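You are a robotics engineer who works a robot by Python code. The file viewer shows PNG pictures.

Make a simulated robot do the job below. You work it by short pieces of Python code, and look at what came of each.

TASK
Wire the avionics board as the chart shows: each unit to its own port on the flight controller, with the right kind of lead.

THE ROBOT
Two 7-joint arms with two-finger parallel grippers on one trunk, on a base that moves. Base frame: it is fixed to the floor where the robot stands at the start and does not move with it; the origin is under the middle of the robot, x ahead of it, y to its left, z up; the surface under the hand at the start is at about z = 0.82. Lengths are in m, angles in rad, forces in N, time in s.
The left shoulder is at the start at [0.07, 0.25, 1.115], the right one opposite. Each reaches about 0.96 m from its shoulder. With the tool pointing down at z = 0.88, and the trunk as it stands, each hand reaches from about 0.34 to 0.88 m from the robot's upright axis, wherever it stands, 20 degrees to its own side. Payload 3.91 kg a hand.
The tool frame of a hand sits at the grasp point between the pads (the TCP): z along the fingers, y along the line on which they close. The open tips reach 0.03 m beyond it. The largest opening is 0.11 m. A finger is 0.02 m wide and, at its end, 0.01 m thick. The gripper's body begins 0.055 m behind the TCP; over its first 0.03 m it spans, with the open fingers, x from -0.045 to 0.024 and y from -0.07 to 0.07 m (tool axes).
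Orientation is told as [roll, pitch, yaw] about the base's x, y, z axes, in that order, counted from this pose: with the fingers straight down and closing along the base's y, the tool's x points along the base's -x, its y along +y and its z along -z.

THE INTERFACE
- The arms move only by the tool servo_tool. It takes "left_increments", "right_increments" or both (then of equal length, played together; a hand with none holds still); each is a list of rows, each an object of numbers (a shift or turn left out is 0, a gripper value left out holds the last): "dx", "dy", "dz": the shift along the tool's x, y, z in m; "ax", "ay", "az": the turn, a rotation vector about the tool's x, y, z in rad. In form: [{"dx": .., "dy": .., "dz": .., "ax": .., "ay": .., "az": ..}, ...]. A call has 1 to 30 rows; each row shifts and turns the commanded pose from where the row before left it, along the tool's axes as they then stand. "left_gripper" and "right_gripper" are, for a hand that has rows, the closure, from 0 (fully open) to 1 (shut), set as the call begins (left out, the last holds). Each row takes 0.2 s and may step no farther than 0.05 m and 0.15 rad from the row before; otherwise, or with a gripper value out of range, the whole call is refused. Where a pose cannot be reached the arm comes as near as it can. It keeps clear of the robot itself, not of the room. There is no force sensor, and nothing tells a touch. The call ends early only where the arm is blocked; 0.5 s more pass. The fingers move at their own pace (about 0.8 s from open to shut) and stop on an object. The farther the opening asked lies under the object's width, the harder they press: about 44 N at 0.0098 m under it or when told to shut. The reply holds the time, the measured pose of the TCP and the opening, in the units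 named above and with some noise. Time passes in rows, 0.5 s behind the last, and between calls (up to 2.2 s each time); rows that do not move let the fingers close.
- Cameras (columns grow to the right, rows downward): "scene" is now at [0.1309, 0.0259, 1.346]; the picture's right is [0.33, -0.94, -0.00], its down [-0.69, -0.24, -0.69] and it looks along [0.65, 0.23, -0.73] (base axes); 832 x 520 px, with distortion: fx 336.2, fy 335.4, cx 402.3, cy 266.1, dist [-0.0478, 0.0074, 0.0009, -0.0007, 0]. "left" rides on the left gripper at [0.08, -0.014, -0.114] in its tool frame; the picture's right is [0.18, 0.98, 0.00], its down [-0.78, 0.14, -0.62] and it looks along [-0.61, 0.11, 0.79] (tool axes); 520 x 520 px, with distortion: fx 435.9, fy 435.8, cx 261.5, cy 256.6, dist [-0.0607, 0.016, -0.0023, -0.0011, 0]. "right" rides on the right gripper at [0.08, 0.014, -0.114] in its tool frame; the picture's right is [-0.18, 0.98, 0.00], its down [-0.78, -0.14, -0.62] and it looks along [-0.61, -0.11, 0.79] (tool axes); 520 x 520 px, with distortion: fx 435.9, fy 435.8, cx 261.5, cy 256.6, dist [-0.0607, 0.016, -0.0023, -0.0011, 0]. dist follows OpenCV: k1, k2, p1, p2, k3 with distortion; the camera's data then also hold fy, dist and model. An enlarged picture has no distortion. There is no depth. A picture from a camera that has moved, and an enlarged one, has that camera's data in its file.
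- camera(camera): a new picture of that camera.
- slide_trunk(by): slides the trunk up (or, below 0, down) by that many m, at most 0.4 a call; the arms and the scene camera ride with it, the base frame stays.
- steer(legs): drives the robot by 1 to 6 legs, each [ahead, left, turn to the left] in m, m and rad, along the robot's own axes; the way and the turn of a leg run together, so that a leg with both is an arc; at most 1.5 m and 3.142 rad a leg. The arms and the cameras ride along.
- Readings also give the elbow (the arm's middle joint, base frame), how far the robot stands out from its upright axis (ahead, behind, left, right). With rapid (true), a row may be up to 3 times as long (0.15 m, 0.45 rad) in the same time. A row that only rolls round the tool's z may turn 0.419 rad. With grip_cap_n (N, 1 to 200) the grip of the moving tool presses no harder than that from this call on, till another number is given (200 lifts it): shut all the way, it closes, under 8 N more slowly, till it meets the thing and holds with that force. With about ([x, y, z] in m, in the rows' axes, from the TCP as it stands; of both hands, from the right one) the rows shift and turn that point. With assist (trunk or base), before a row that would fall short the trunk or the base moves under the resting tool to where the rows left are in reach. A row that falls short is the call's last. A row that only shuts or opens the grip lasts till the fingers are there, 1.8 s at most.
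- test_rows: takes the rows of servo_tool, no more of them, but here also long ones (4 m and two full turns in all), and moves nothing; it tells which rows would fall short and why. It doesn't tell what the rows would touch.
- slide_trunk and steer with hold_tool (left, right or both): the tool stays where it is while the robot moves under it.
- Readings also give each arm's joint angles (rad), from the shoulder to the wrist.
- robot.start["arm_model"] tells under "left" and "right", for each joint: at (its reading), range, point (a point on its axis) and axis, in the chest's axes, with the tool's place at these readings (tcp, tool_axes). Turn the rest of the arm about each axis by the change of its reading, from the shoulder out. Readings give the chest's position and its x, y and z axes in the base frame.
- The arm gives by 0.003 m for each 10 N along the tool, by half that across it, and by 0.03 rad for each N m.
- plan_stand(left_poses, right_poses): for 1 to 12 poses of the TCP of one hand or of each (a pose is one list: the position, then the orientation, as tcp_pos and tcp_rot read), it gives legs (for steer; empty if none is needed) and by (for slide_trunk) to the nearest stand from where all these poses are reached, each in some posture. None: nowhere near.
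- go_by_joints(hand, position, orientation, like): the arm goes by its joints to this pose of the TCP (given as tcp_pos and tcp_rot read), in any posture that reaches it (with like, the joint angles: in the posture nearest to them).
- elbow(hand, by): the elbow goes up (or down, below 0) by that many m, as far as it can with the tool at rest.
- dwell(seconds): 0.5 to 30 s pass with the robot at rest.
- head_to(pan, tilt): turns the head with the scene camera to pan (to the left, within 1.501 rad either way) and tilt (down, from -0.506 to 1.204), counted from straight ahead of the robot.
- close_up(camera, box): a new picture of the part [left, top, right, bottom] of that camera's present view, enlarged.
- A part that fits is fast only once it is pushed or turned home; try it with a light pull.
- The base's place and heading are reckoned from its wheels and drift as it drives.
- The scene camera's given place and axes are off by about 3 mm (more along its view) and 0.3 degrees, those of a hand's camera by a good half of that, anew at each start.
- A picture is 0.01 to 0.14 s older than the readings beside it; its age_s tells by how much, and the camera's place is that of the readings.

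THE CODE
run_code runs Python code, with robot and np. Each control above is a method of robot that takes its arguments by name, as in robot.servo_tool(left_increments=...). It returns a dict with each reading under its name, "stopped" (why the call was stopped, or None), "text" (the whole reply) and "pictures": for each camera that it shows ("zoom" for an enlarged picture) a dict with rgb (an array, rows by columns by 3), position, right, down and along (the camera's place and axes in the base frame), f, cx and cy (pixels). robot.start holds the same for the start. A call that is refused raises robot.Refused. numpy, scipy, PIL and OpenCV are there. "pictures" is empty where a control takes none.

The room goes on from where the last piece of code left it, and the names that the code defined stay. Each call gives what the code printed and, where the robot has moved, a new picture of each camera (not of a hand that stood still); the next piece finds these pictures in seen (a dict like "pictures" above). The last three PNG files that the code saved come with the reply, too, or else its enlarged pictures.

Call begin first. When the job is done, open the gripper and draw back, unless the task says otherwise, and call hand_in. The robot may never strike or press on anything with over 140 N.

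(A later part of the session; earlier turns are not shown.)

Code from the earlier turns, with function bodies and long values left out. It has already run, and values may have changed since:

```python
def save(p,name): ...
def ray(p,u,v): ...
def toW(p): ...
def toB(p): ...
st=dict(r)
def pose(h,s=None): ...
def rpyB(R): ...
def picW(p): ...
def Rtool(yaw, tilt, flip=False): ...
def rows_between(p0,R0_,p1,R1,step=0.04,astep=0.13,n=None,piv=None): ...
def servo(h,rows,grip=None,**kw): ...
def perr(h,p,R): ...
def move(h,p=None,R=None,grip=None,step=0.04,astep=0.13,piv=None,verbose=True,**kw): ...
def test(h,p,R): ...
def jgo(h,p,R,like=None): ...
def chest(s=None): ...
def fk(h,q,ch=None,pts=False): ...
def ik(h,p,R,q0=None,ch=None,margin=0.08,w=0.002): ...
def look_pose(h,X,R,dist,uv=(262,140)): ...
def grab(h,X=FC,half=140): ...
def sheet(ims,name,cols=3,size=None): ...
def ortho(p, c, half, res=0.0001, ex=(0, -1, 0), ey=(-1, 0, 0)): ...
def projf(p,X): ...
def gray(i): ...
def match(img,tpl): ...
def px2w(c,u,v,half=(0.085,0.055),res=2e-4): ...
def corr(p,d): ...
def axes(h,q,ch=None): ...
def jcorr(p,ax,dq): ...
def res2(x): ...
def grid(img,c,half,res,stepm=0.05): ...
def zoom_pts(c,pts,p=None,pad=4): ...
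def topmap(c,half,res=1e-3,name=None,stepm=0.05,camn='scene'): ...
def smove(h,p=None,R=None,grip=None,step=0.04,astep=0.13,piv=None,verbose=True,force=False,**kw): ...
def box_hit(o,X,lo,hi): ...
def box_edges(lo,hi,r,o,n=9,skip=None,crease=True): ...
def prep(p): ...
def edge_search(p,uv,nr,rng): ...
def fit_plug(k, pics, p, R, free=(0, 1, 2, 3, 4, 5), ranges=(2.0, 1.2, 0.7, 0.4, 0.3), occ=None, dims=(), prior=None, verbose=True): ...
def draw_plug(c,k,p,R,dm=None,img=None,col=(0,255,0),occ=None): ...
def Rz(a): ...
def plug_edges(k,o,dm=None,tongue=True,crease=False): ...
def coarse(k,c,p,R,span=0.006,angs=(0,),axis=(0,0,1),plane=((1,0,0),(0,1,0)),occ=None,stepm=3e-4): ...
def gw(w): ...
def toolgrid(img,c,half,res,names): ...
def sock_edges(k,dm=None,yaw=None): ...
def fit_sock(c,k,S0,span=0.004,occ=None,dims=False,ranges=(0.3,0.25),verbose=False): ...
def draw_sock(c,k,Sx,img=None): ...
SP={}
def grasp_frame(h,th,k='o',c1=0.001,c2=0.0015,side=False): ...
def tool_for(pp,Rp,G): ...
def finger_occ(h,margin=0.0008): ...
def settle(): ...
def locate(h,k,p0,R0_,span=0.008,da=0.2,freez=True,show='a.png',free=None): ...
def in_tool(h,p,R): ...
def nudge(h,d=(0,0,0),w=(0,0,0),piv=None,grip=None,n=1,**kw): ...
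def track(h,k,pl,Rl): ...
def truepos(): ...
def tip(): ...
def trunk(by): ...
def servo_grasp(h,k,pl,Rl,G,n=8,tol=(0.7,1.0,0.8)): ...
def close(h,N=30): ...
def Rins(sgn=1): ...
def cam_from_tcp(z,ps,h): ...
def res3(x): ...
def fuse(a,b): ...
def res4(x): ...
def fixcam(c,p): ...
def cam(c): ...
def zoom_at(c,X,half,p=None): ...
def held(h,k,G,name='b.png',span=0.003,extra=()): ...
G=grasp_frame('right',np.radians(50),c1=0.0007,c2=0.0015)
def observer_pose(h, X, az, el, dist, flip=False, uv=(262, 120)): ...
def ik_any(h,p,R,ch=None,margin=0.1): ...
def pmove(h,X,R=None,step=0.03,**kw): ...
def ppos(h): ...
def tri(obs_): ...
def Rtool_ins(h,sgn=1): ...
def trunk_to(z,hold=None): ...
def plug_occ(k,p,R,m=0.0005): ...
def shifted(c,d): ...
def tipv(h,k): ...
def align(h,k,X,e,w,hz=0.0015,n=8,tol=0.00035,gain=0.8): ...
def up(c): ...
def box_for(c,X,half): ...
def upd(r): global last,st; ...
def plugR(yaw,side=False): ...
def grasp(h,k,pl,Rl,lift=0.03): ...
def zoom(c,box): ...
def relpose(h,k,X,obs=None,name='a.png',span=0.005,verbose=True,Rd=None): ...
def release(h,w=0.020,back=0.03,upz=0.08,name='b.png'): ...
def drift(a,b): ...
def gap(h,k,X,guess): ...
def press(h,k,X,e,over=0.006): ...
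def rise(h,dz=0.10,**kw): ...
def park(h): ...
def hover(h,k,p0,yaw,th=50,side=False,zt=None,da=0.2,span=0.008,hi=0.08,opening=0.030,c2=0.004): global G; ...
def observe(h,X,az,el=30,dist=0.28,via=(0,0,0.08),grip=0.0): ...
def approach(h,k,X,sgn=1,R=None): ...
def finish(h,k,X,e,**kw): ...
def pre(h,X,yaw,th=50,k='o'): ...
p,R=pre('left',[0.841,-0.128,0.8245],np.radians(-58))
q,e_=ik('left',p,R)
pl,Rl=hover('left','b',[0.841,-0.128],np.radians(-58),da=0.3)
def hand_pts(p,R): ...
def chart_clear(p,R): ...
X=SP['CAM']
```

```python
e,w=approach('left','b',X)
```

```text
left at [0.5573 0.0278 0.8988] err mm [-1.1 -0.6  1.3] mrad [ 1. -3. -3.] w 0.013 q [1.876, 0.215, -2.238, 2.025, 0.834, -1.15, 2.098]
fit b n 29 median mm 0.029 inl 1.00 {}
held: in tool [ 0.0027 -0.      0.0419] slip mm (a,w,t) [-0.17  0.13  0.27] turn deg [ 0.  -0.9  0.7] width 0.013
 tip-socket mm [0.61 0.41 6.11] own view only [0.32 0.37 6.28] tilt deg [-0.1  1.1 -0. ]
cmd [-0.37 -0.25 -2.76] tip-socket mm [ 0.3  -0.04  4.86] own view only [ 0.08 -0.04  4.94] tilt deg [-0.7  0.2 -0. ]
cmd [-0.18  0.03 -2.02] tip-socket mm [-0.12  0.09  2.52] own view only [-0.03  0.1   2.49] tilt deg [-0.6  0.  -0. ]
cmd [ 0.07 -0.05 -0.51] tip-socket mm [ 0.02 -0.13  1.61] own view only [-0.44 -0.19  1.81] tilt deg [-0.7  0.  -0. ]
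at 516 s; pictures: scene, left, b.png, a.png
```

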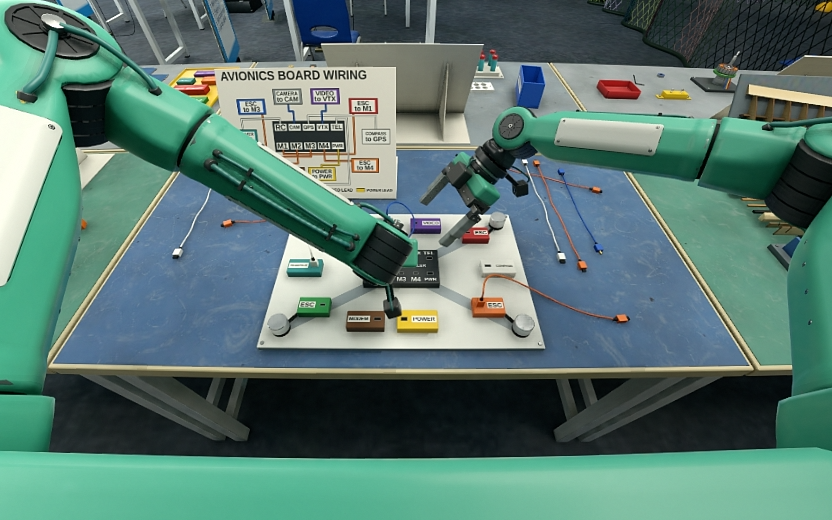

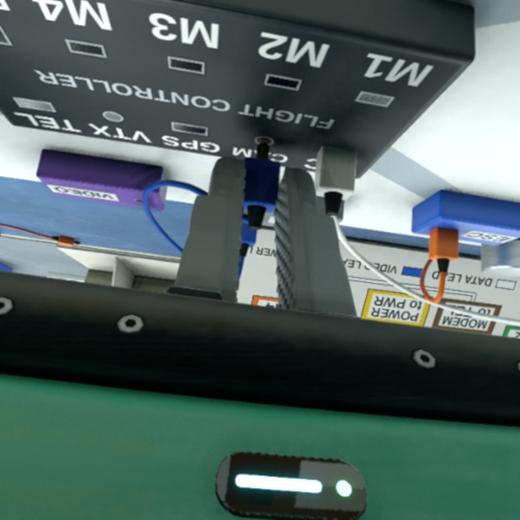

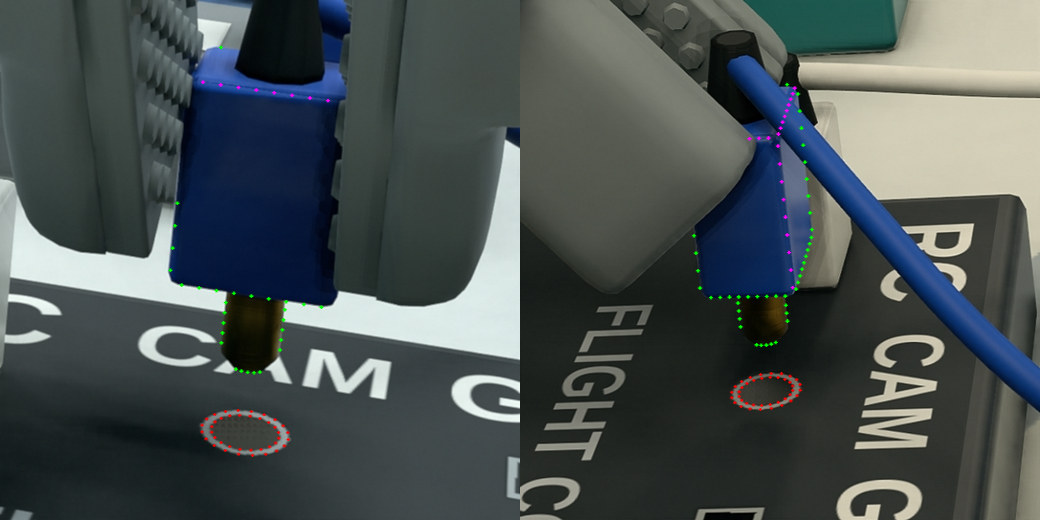

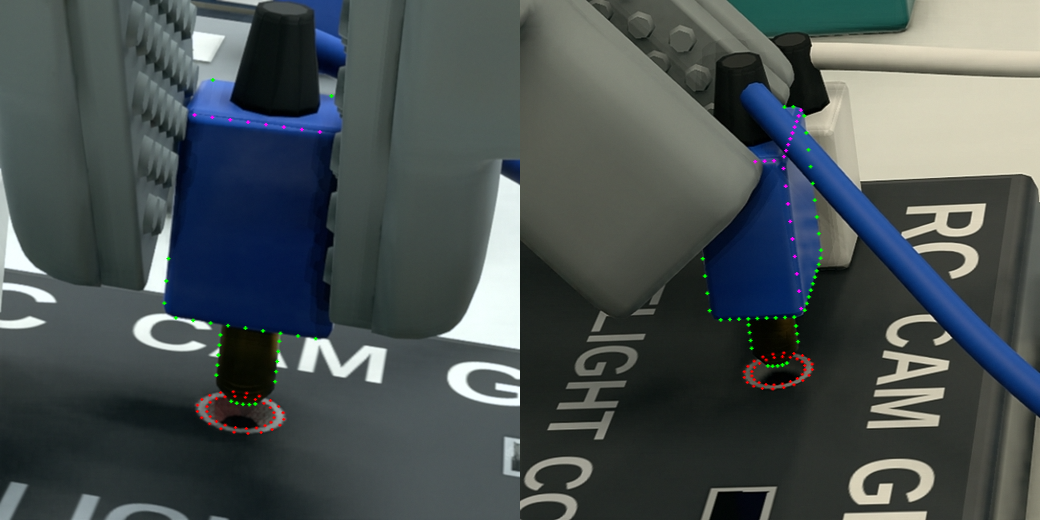

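```python
ok=finish('left','b',X,e,w=0.018)
if ok:
    rise('right',0.10); rise('left',0.12); park('right'); park('left')
    topmap([0.68,-0.17,0.85],(0.42,0.32),7e-4,'c.png')
```

```text
gap mm 6.27
gap mm -0.06
gap mm -0.06 overtravel 0.0080
light pull: gap mm -0.08
ok True
released gap -0.06
at 533 s; pictures: scene, right, left, a.png, b.png, c.png
```

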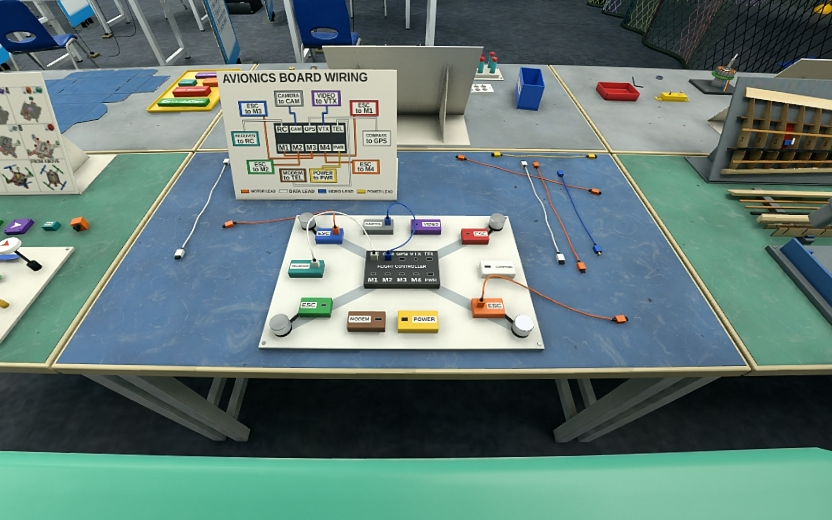

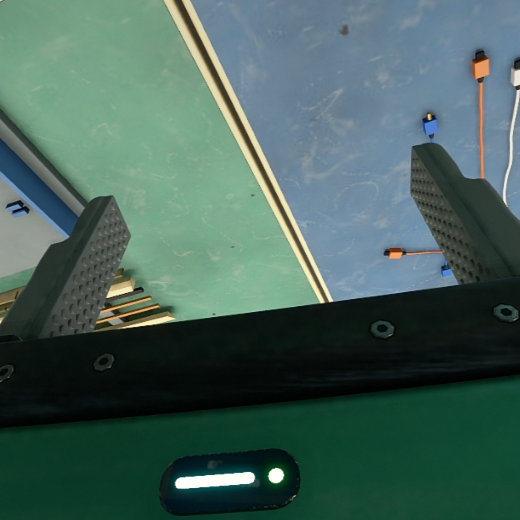

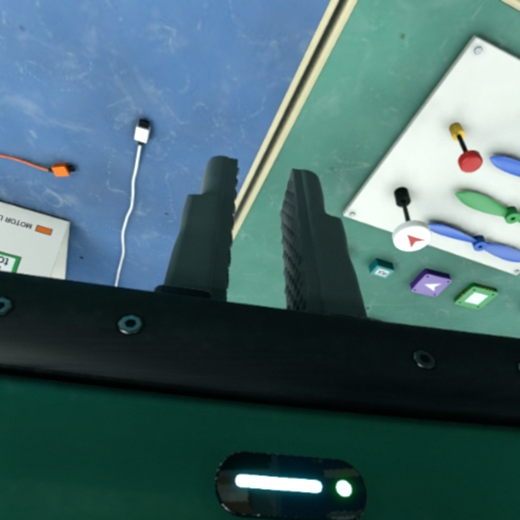

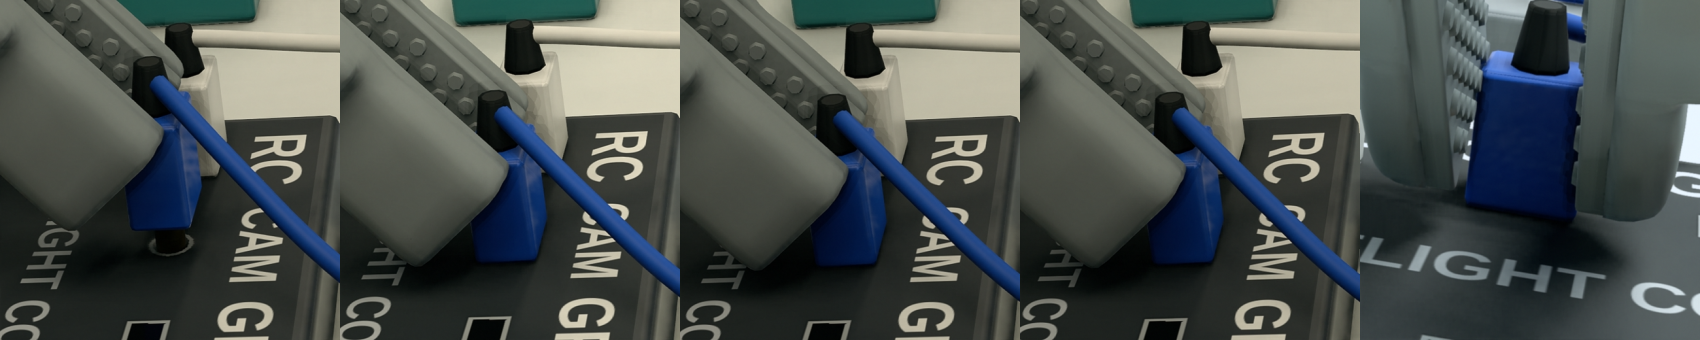

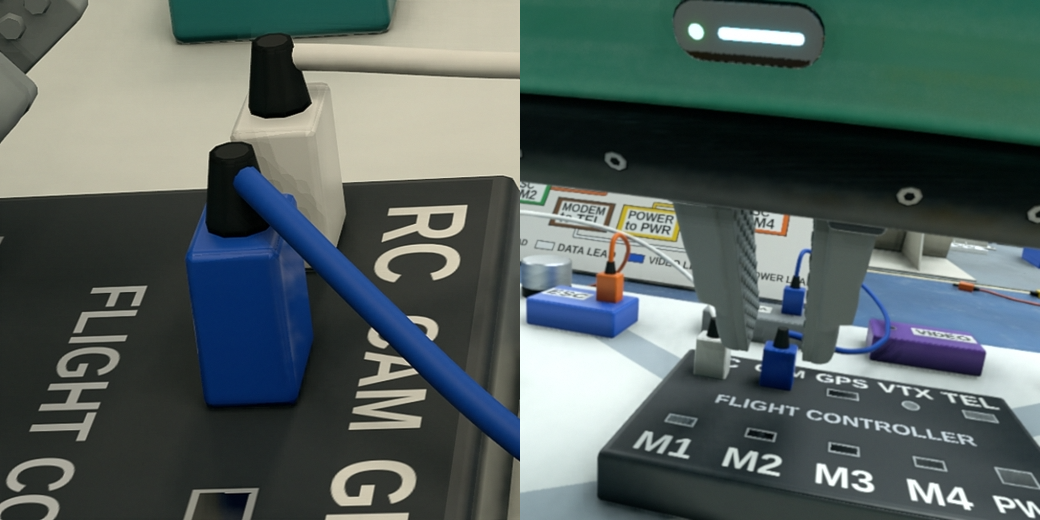

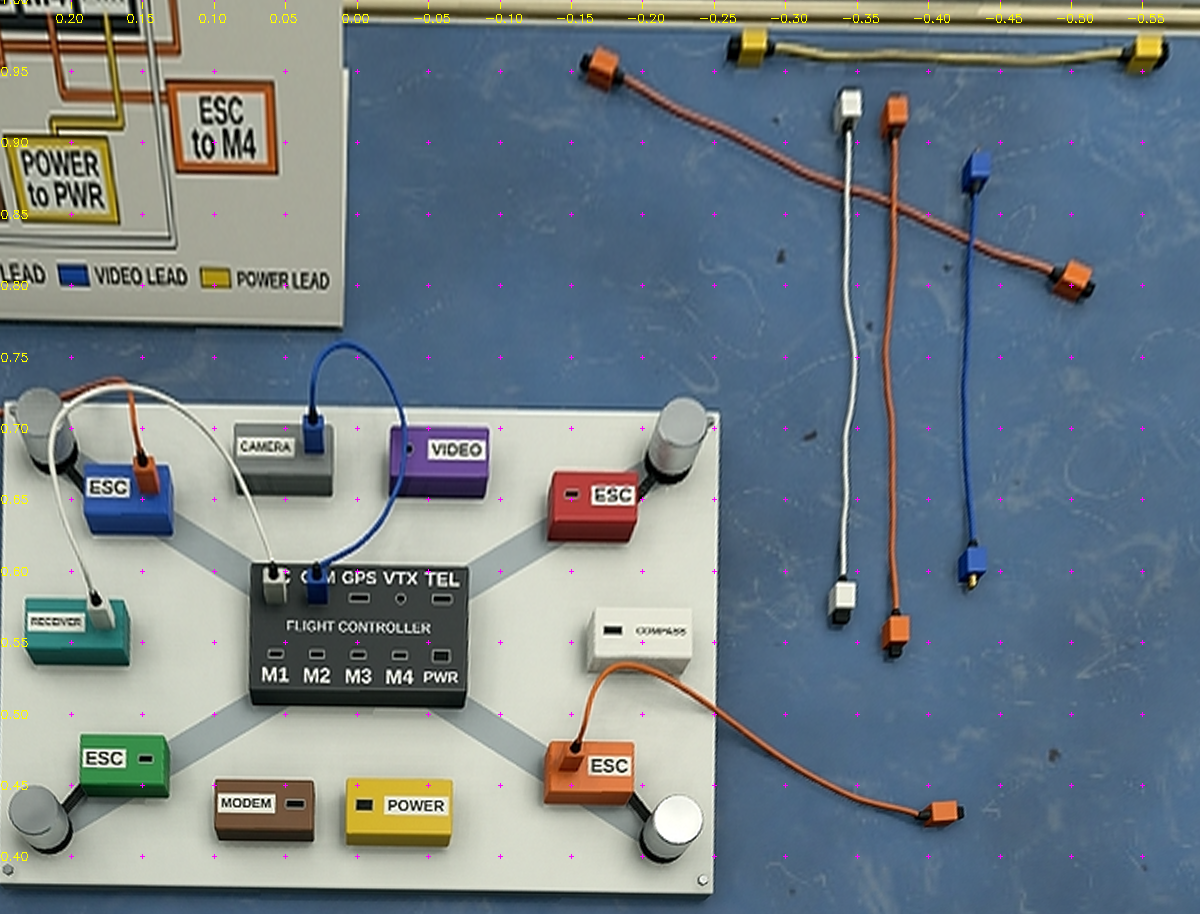

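```python
smove('right',[0.58,-0.42,1.10],Rtool(1.5,0.0),grip=gw(0.03))
p,R=pre('right',[0.80,-0.45,1.0],np.radians(-15),th=35); smove('right',p,R)
pl,Rl=hover('right','b',[0.922,-0.449],np.radians(-2),da=0.2)
```

```text
right at [ 0.5799 -0.4194  1.0999] err mm [ 0.1 -0.6  0.1] mrad [ 0.  1. -5.] w 0.0297 q [2.129, 1.066, -2.019, 1.651, 1.833, -1.599, -0.976]
right at [ 0.7711 -0.4451  1.0262] err mm [0.5 2.7 1.5] mrad [ 3. -3.  7.] w 0.0297 q [1.899, 0.883, -2.072, 1.379, 1.354, -0.935, -2.26]
right at [ 0.8915 -0.4474  0.9296] err mm [-2.8 -0.5 -0.8] mrad [ 1. -2. -2.] w 0.0297 q [1.562, 0.674, -1.974, 0.885, 1.447, -0.417, -2.655]
fit b n 64 median mm 0.047 inl 0.92 {}
plug fixed-z [ 0.9255 -0.4527  0.8245] free [ 0.9257 -0.4527  0.8242] yaw deg -2.7 a_z 0.000
at 542 s; pictures: scene, right, a.png
```

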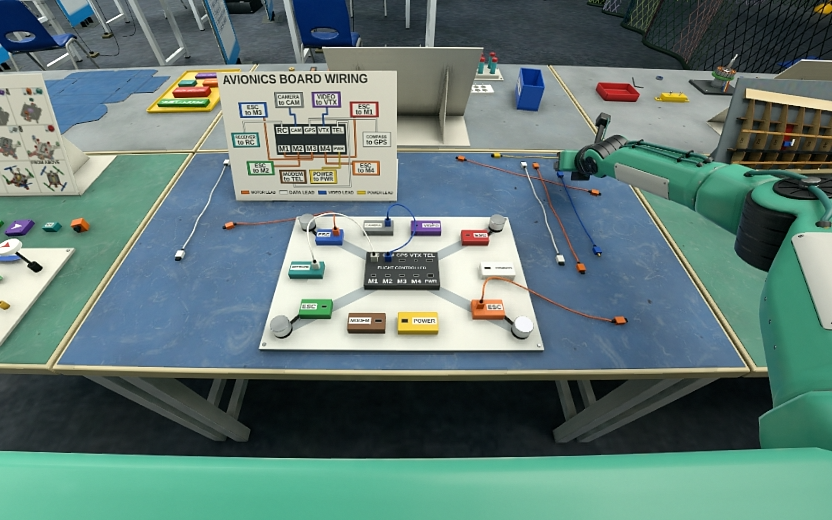

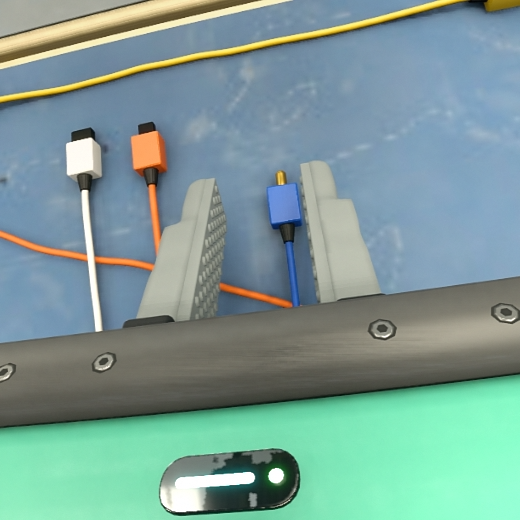

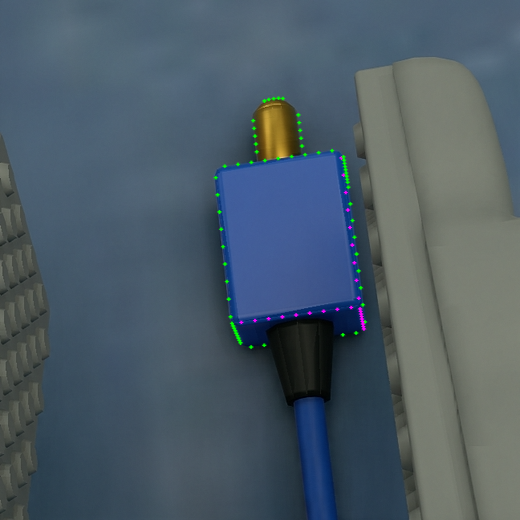

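```python
grasp('right','b',pl,Rl,lift=0.04)
pmove('right',[0.82,-0.45,0.98],Rtool(np.radians(160),-0.5),verbose=False)
trunk(0.06)
pmove('right',[0.68,-0.46,1.13],Rtool(np.radians(90),0.0),step=0.02)
save(zoom_at('scene',[0.66,-0.45,0.99],100),'b.png')
pmove('right',[0.80,-0.20,1.13],Rtool(np.radians(-20),0.35),step=0.02); upd(robot.dwell(seconds=1.5))
save(zoom_at('scene',[0.82,-0.20,0.97],80),'a.png')
```

```text
grasp err a,side,z mm [ 0.2  1.3 -5.1] mrad [-2.  0.  1.]
 grasp err a,side,z mm [ 0.8 -0.9 -1.4] mrad [-2.  0.  1.]
 grasp err a,side,z mm [ 1.3 -0.5 -0.8] mrad [-1.  1.  1.]
 grasp err a,side,z mm [ 0.4 -0.3 -0.4] mrad [-2.  0.  1.]
fit b n 29 median mm 0.030 inl 1.00 {}
held: in tool [0.003  0.0001 0.042 ] slip mm (a,w,t) [ 0.69 -0.06 -0.32] turn deg [-0.1  0.1 -0.4] width 0.0129
right at [ 0.6798 -0.4585  1.1731] err mm [ 0.3  1.5 -1.1] mrad [-7. -3.  2.] w 0.0129 q [2.03, 0.867, -2.005, 1.203, 1.874, -1.604, -1.293]
right at [ 0.7887 -0.1949  1.1714] err mm [ 0.5 -1.2 -0.9] mrad [ 5.  9. -4.] w 0.0129 q [2.046, 0.353, -2.157, 1.145, 1.838, -1.218, 1.035]
at 563 s; pictures: scene, right, left, b.png, a.png
```

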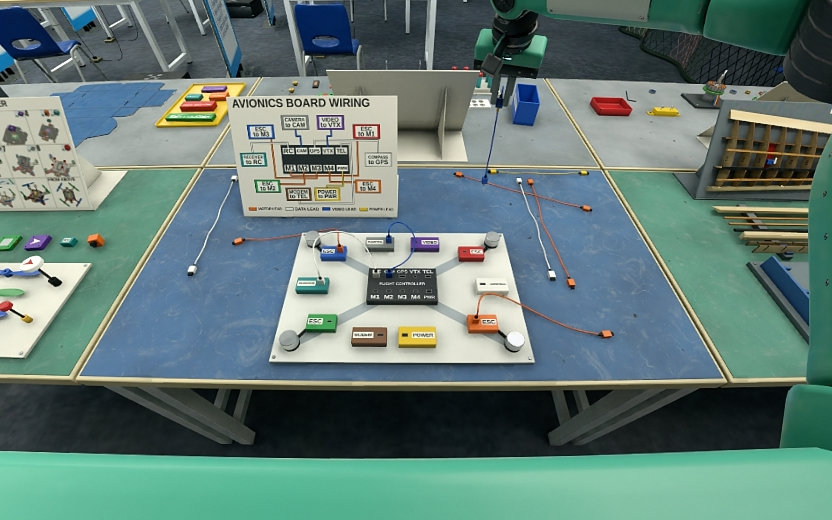

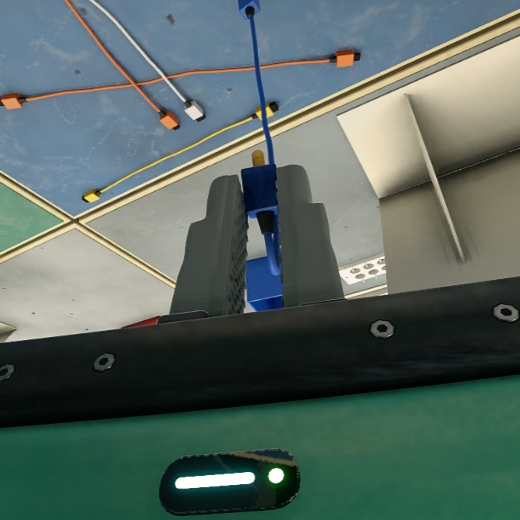

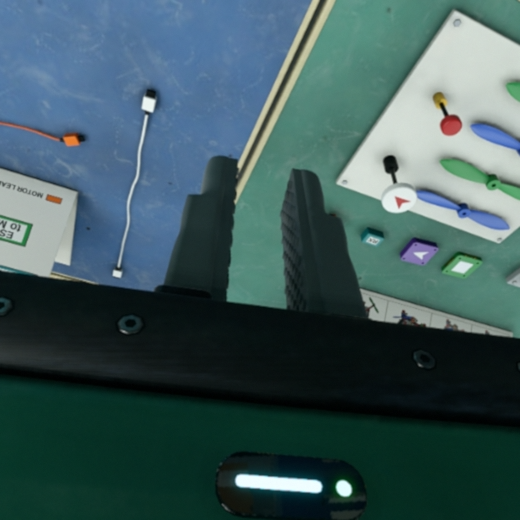

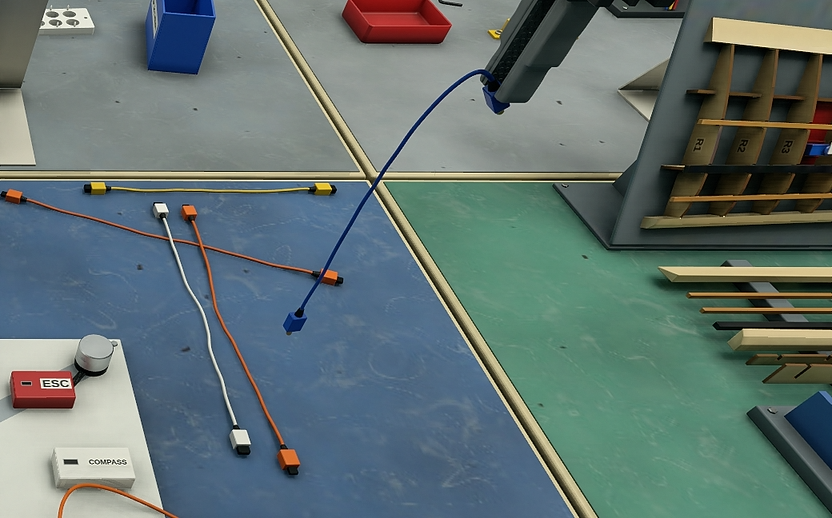

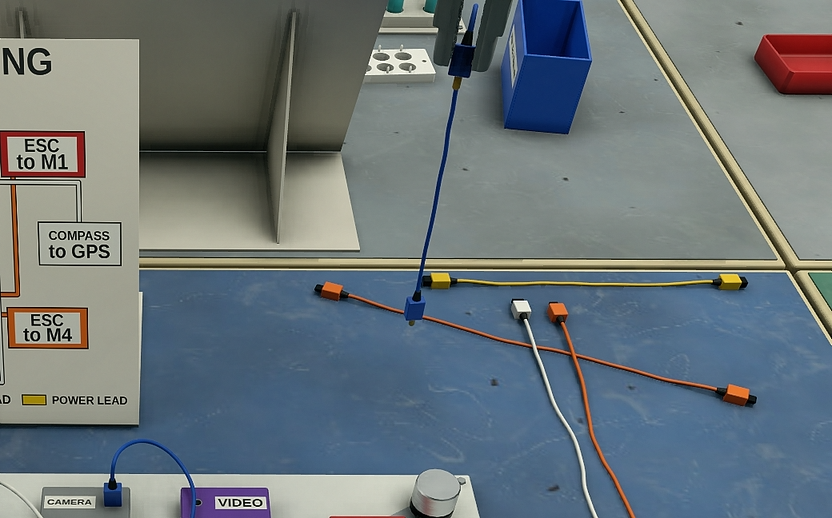

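```python
pmove('right',[0.80,-0.19,1.05],step=0.015,verbose=False)
pmove('right',[0.78,-0.16,1.015],step=0.010,verbose=False)
pmove('right',[0.73,-0.11,0.97],Rtool(-0.2,0.5),step=0.015,verbose=False)
X=SP['VIDEO']
pmove('right',X+[0,-0.04,0.06],Rtool_ins('right'),step=0.02)
pmove('right',X+[0,-0.04,0.018],step=0.02)
smove('left',[0.55,0.30,1.12],Rtool(-0.9,0.3),grip=0.0,verbose=False)
observe('left',X,80,el=38,dist=0.29,via=(0,0.03,0.07))
sheet([up(zoom_at('right',X+[0,0,0.015],110)),up(zoom_at('left',X+[0,0,0.015],90))],'a.png')
```

```text
right at [ 0.6607 -0.0763  0.9423] err mm [-0.5  0.8  1.8] mrad [6. 0. 3.] w 0.0129 q [1.765, 0.349, -2.203, 1.768, 0.819, -1.007, 1.817]
right at [ 0.661  -0.0765  0.9029] err mm [-0.7  1.3 -0.8] mrad [-1. -4. -2.] w 0.0129 q [1.658, 0.356, -2.171, 1.726, 0.737, -1.019, 1.815]
left at [0.6976 0.0659 0.9729] err mm [ 1.  -2.2 -0.9] mrad [ 1.  6. -7.] w 0.1096 q [1.574, 0.438, -1.84, 1.229, 2.19, -1.033, -1.169]
at 579 s; pictures: scene, right, left, a.png
```

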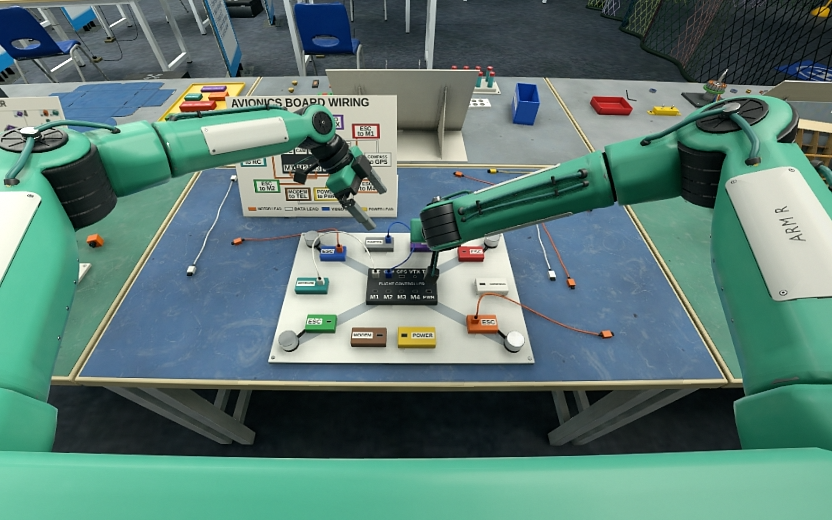

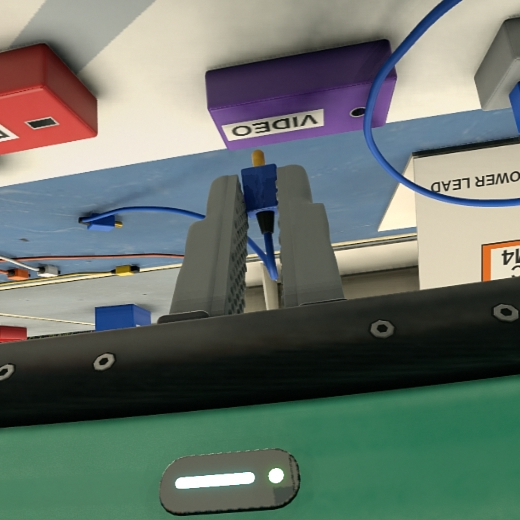

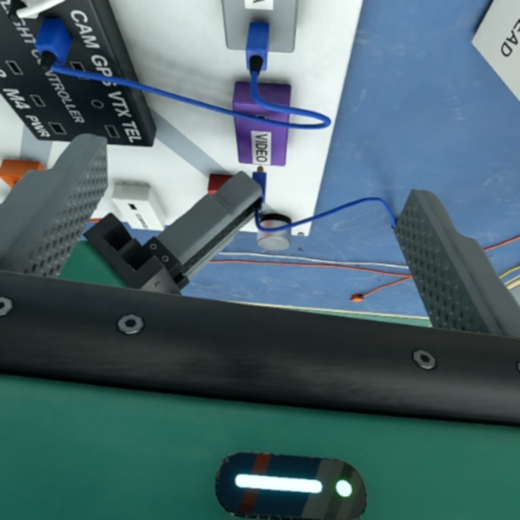

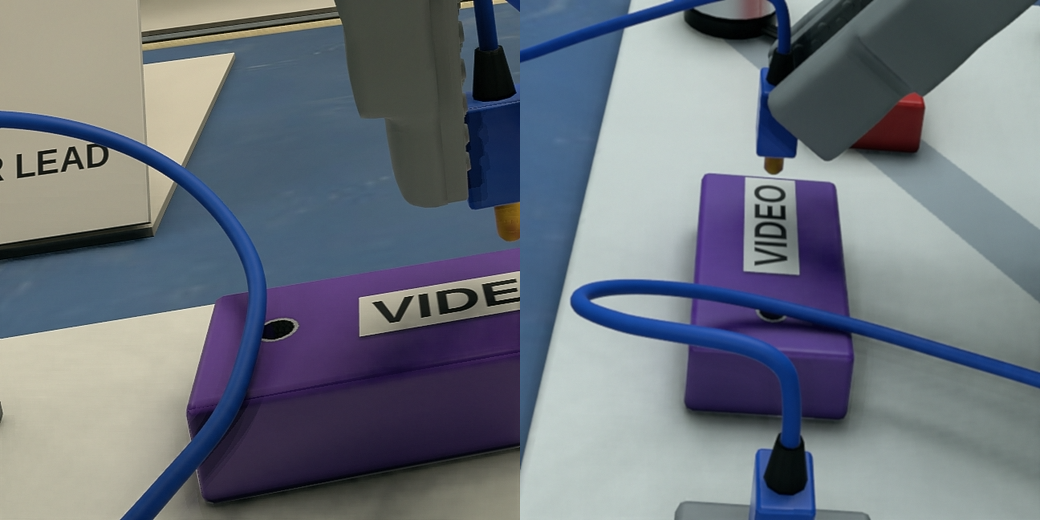

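```python
def curve3d(c1,pts1,c2,pts2):
    P2=np.array(pts2,float); t=np.linspace(0,len(P2)-1,300); P2=np.c_[np.interp(t,range(len(P2)),P2[:,0]),np.interp(t,range(len(P2)),P2[:,1])]
    R2=[ray(c2,*p) for p in P2]; out=[]
    for u,v in pts1:
        o,d=ray(c1,u,v); ds=np.array([(o2-o)@np.cross(d,d2)/np.linalg.norm(np.cross(d,d2)) for o2,d2 in R2])
        idx=[i for i in range(len(ds)-1) if ds[i]*ds[i+1]<0] or [abs(ds).argmin()]
        out.append([np.round(tri([(c1,u,v),(c2,*P2[i])]),3) for i in idx]); print((u,v),out[-1],'%.1f'%(abs(ds).min()*1e3))
cl=cam('left'); cr_=cam('right')
curve3d(cl,[(150,90),(200,104),(235,114),(260,121),(295,127),(328,121),(300,112),(262,100)],cr_,[(455,0),(420,32),(390,63),(373,95),(368,125),(374,150),(392,173),(420,190),(460,200),(519,203)])
```

```text
(150, 90) [array([ 0.623, -0.014,  0.856])] 6.9
(200, 104) [array([ 0.648, -0.024,  0.852])] 0.2
(235, 114) [array([ 0.669, -0.031,  0.853])] 0.2
(260, 121) [array([ 0.685, -0.033,  0.856])] 0.1
(295, 127) [array([ 0.707, -0.027,  0.863]), array([0.707, 0.005, 0.887])] 0.0
(328, 121) [array([ 0.726, -0.02 ,  0.863]), array([ 0.724, -0.001,  0.877])] 0.0
(300, 112) [array([ 0.71 , -0.029,  0.85 ]), array([0.709, 0.02 , 0.889])] 0.1
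(262, 100) [array([ 0.685, -0.028,  0.843])] 0.0
at 579 s; pictures: none, as the robot has not moved
```

```python
pmove('right',[0.71,-0.15,0.95],step=0.02)
rise('left',0.08)
smove('left',[0.645,-0.022,0.99],Rtool(np.radians(-20),0),grip=gw(0.022))
smove('left',[0.645,-0.022,0.895],step=0.02)
save(zoom_at('left',[0.645,-0.022,0.853],90),'a.png')
smove('left',[0.645,-0.022,0.872],step=0.01)
save(zoom_at('left',[0.645,-0.022,0.853],90),'b.png')
```

```text
right at [ 0.6863 -0.1496  0.9841] err mm [-0.8  0.3  0.1] mrad [0. 1. 0.] w 0.0129 q [1.826, 0.529, -2.175, 1.796, 0.88, -0.955, 1.627]
left at [ 0.6456 -0.0217  0.9892] err mm [-0.6 -0.3  0.8] mrad [ 1. -4.  6.] w 0.0223 q [1.864, 0.065, -2.176, 1.307, 2.053, -1.117, 0.684]
left at [ 0.6444 -0.0221  0.8978] err mm [ 0.6  0.1 -2.8] mrad [-1. -1.  3.] w 0.0223 q [1.698, 0.047, -2.187, 1.246, 1.925, -1.047, 0.71]
left at [ 0.6453 -0.0222  0.8706] err mm [-0.3  0.2  1.4] mrad [ 1.  2. -3.] w 0.0223 q [1.648, 0.035, -2.194, 1.21, 1.899, -1.026, 0.705]
at 588 s; pictures: scene, right, left, a.png, b.png
```

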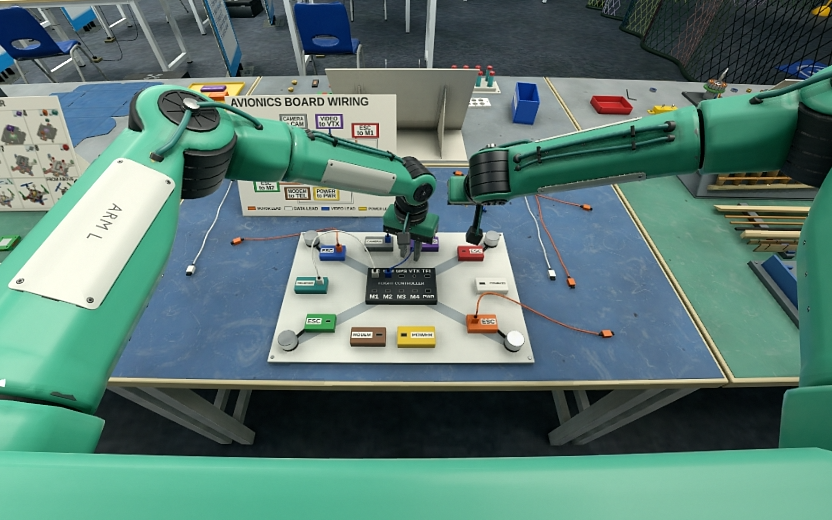

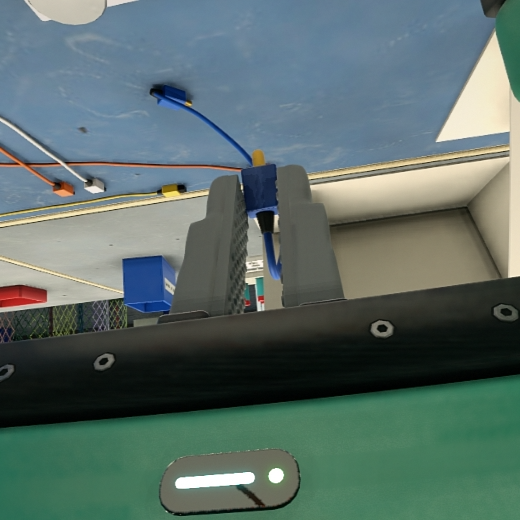

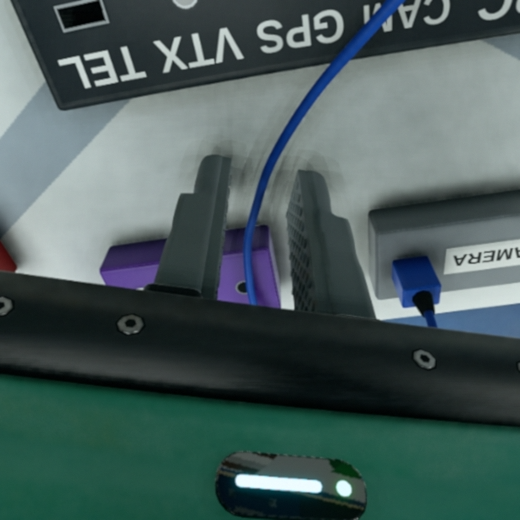

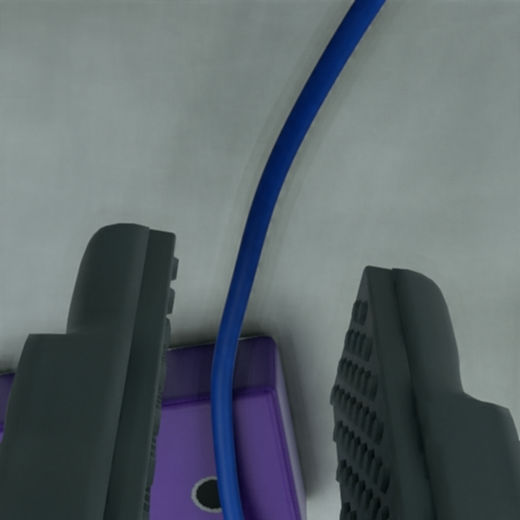

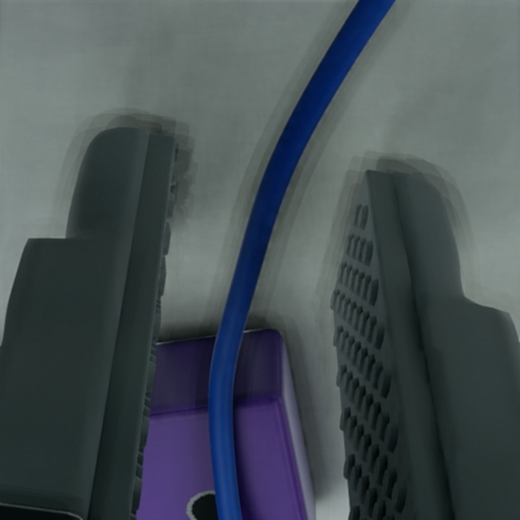

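```python
close('left',4); print(st['left_width'])
for p_,y_ in (([0.640,-0.010,0.915],-15),([0.632,0.028,0.945],0),([0.640,0.060,0.928],15),([0.645,0.074,0.897],22)):
    smove('left',p_,Rtool(np.radians(y_),0),step=0.01,verbose=False)
save(cam('left'),'a.png')
servo('left',[dict(dx=0.0)],grip=gw(0.014),grip_cap_n=30); rise('left',0.11)
save(zoom_at('scene',[0.66,0.03,0.87],60),'b.png')
```

```text
0.0028
at 597 s; pictures: scene, left, a.png, b.png
```

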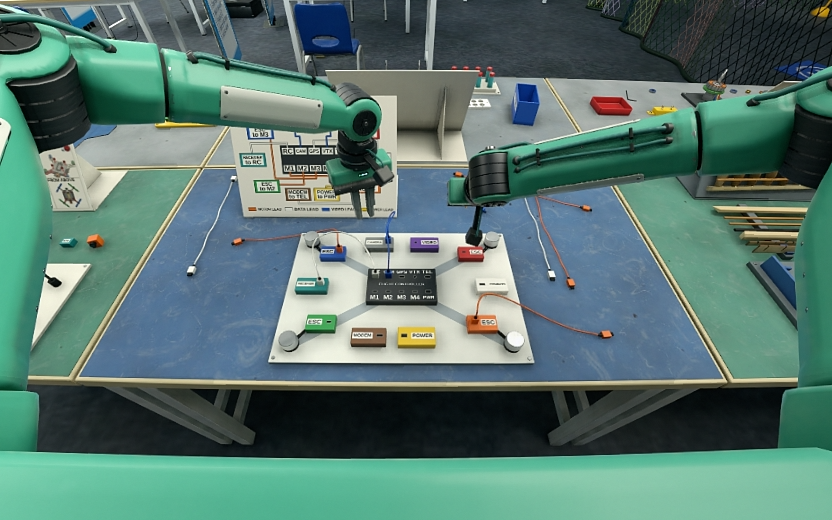

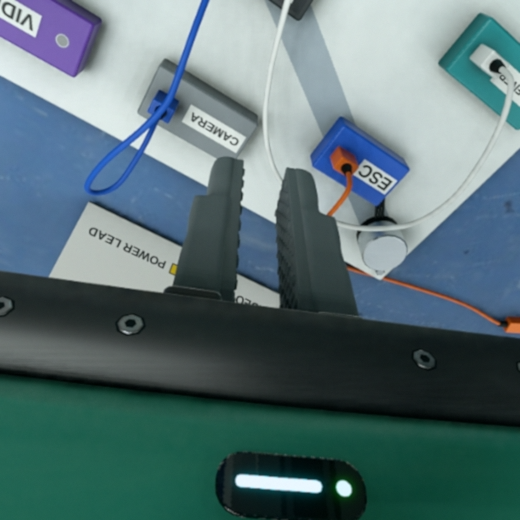

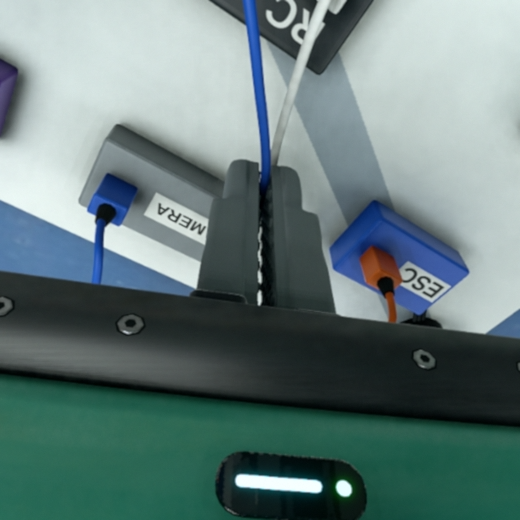

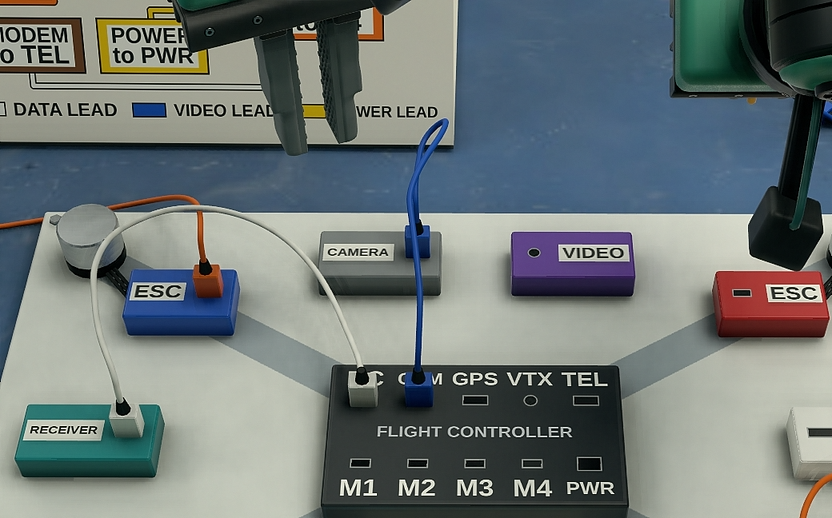

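```python
smove('left',[0.62,0.14,1.06],Rtool(np.radians(-60),0.2),grip=0.0,verbose=False)
observe('left',X,70,el=30,dist=0.31,via=(0,0.03,0.07))
pmove('right',X+[0,-0.01,0.06],Rtool_ins('right'),step=0.02)
e,w=approach('right','b',X)
```

```text
left at [0.7262 0.0928 0.9666] err mm [-0.2 -1.2  0. ] mrad [ 2. -4.  6.] w 0.1093 q [1.424, 0.384, -1.614, 0.927, 2.232, -1.319, -1.524]
right at [ 0.6604 -0.0465  0.9446] err mm [-0.2  1.  -0.5] mrad [3. 5. 0.] w 0.0129 q [1.726, 0.305, -2.133, 1.744, 0.826, -1.07, 1.803]
right at [ 0.6612 -0.0341  0.8994] err mm [-1.  -1.5  0.7] mrad [-5.  1. -0.] w 0.0129 q [1.63, 0.264, -2.149, 1.672, 0.747, -1.049, 1.848]
fit b n 29 median mm 0.019 inl 1.00 {}
held: in tool [0.0032 0.     0.0417] slip mm (a,w,t) [-0.07  0.05  0.3 ] turn deg [ 0.  -0.8  0.4] width 0.0129
 tip-socket mm [-0.51  0.83  7.25] own view only [0.28 0.74 6.9 ] tilt deg [-0.1  0.9 -0. ]
cmd [ 0.31 -0.5  -3.45] tip-socket mm [0.82 0.22 5.56] own view only [1.57 0.14 5.24] tilt deg [-0.1  0.8 -0. ]
cmd [-0.49 -0.13 -2.44] tip-socket mm [-0.3  -0.45  2.35] own view only [ 0.02 -0.47  2.23] tilt deg [-0.1  0.8 -0. ]
cmd [ 0.18  0.27 -0.43] tip-socket mm [-0.15 -0.64  1.73] own view only [-0.23 -0.61  1.79] tilt deg [-0.1  0.7 -0. ]
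cmd [ 0.09  0.38 -0.12] tip-socket mm [-0.75  0.53  1.18] own view only [-0.15  0.48  1.74] tilt deg [-0.1  0.6 -0. ]
cmd [ 0.45 -0.32  0.16] tip-socket mm [-0.8   1.19  1.13] own view only [0.07 1.1  1.64] tilt deg [-0.1  0.8 -0. ]
cmd [ 0.64 -0.95  0.18] tip-socket mm [ 1.87 -0.09  1.23] own view only [1.44 0.   1.41] tilt deg [-0.1  0.7 -0. ]
cmd [-1.5   0.07  0.13] tip-socket mm [-0.05 -0.4   1.55] own view only [-0.62 -0.32  1.84] tilt deg [-0.1  0.7 -0. ]
cmd [ 0.03  0.24 -0.02] tip-socket mm [-0.26 -0.67  2.37] own view only [-0.53 -0.6   2.51] tilt deg [-0.1  0.8 -0. ]
at 611 s; pictures: scene, right, left, b.png, a.png
```

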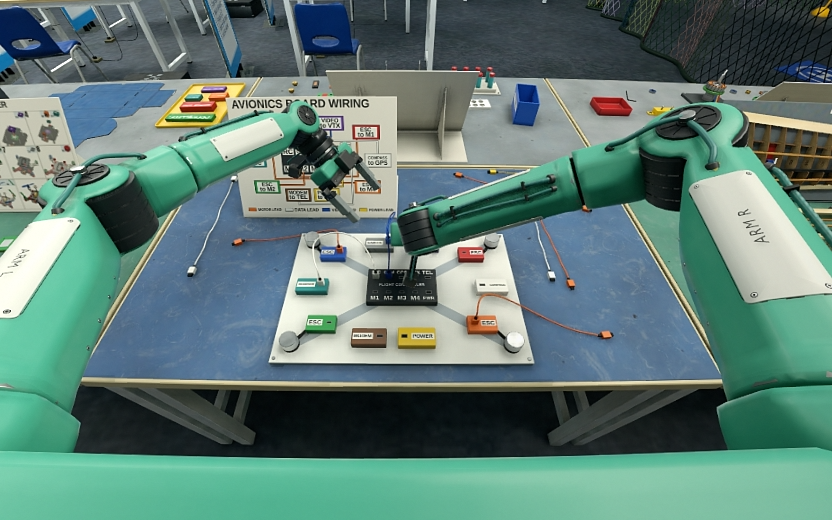

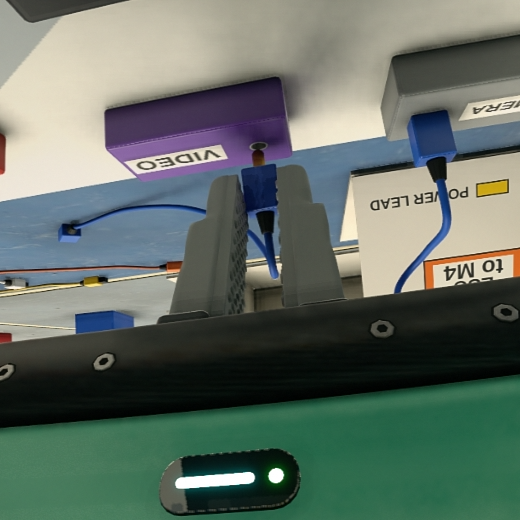

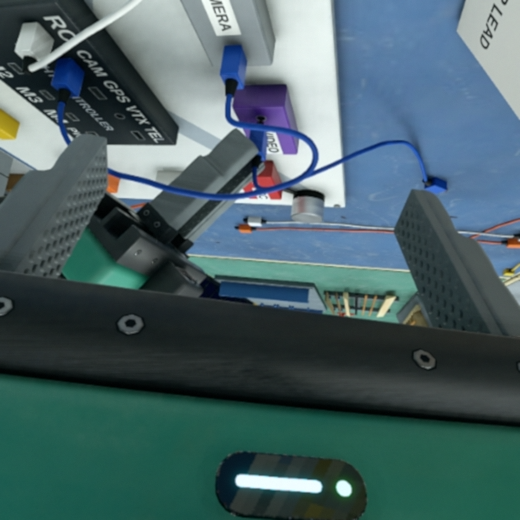

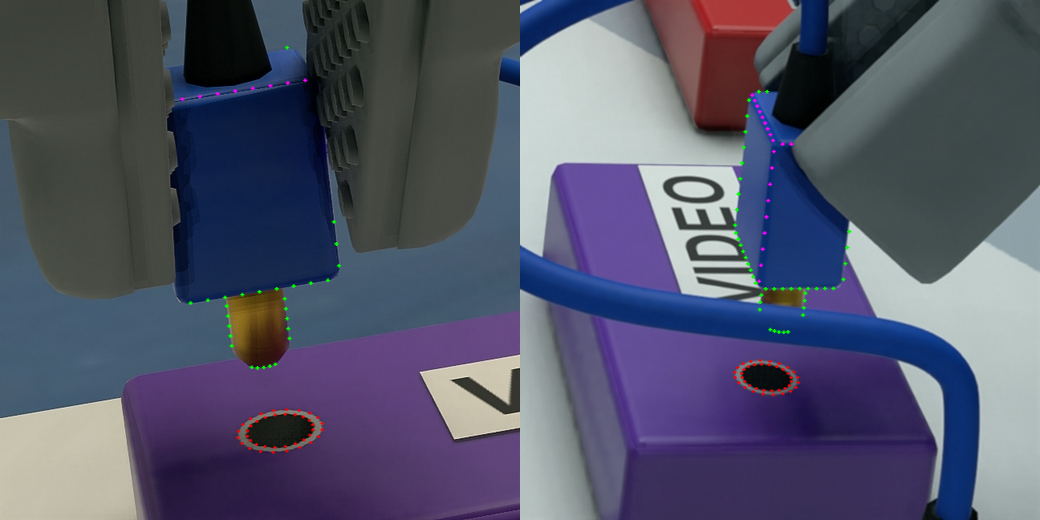

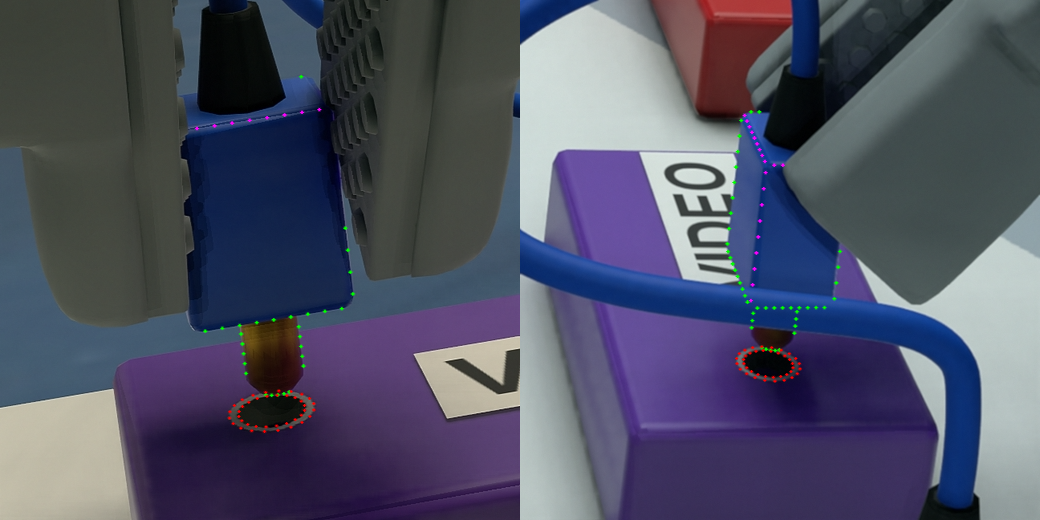

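```python
def align(h,k,X,e,w,hz=0.0013,n=9,tol=0.0004,gain=0.8):
    for i in range(n):
        lat=np.linalg.norm(e[:2])
        if lat<(tol if i<3 else 0.00055) and e[2]-hz<0.0012: break
        dz=-(e[2]-hz); dz*=0.6 if abs(dz)>0.002 else 0.5
        d=np.r_[-e[:2]*(gain if lat>0.0015 else 0.45),dz]; ww=np.array([0,-w[1],0]) if abs(w[1])>0.017 and e[2]>0.003 else np.zeros(3)
        nudge(h,d,ww,piv=tipv(h,k),n=2 if np.linalg.norm(d)>0.004 else 1); print('cmd',np.round(d*1e3,2),end='')
        e,w=relpose(h,k,X,span=0.004)
    return e,w
e,w=align('right','b',X,e,w)
if np.linalg.norm(e[:2])<0.0006: ok=finish('right','b',X,e)
```

```text
cmd [ 0.12  0.3  -0.53] tip-socket mm [ 0.27 -0.46  0.71] own view only [ 0.55 -0.48  1.76] tilt deg [-0.1  0.6 -0. ]
cmd [-0.12  0.21  0.3 ] tip-socket mm [ 2.49 -1.67  2.23] own view only [ 0.52 -0.01  1.87] tilt deg [-0.1  1.7 -0. ]
cmd [-1.99  1.33 -0.47] tip-socket mm [-1.44  1.23  1.36] own view only [-1.39  1.23  1.39] tilt deg [-0.1  0.9 -0. ]
cmd [ 1.15 -0.98 -0.03] tip-socket mm [-1.47  1.01  0.7 ] own view only [-1.14  0.98  0.57] tilt deg [-0.1  0.7 -0. ]
cmd [ 1.18 -0.81  0.3 ] tip-socket mm [-0.33  0.06  0.7 ] own view only [ 1.14 -0.11  0.04] tilt deg [-0.1  0.7 -0. ]
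gap mm 5.08
gap mm 0.01
gap mm -0.02 overtravel 0.0080
light pull: gap mm 0.09
ok True
released gap -0.36
at 619 s; pictures: scene, right, a.png, b.png
```

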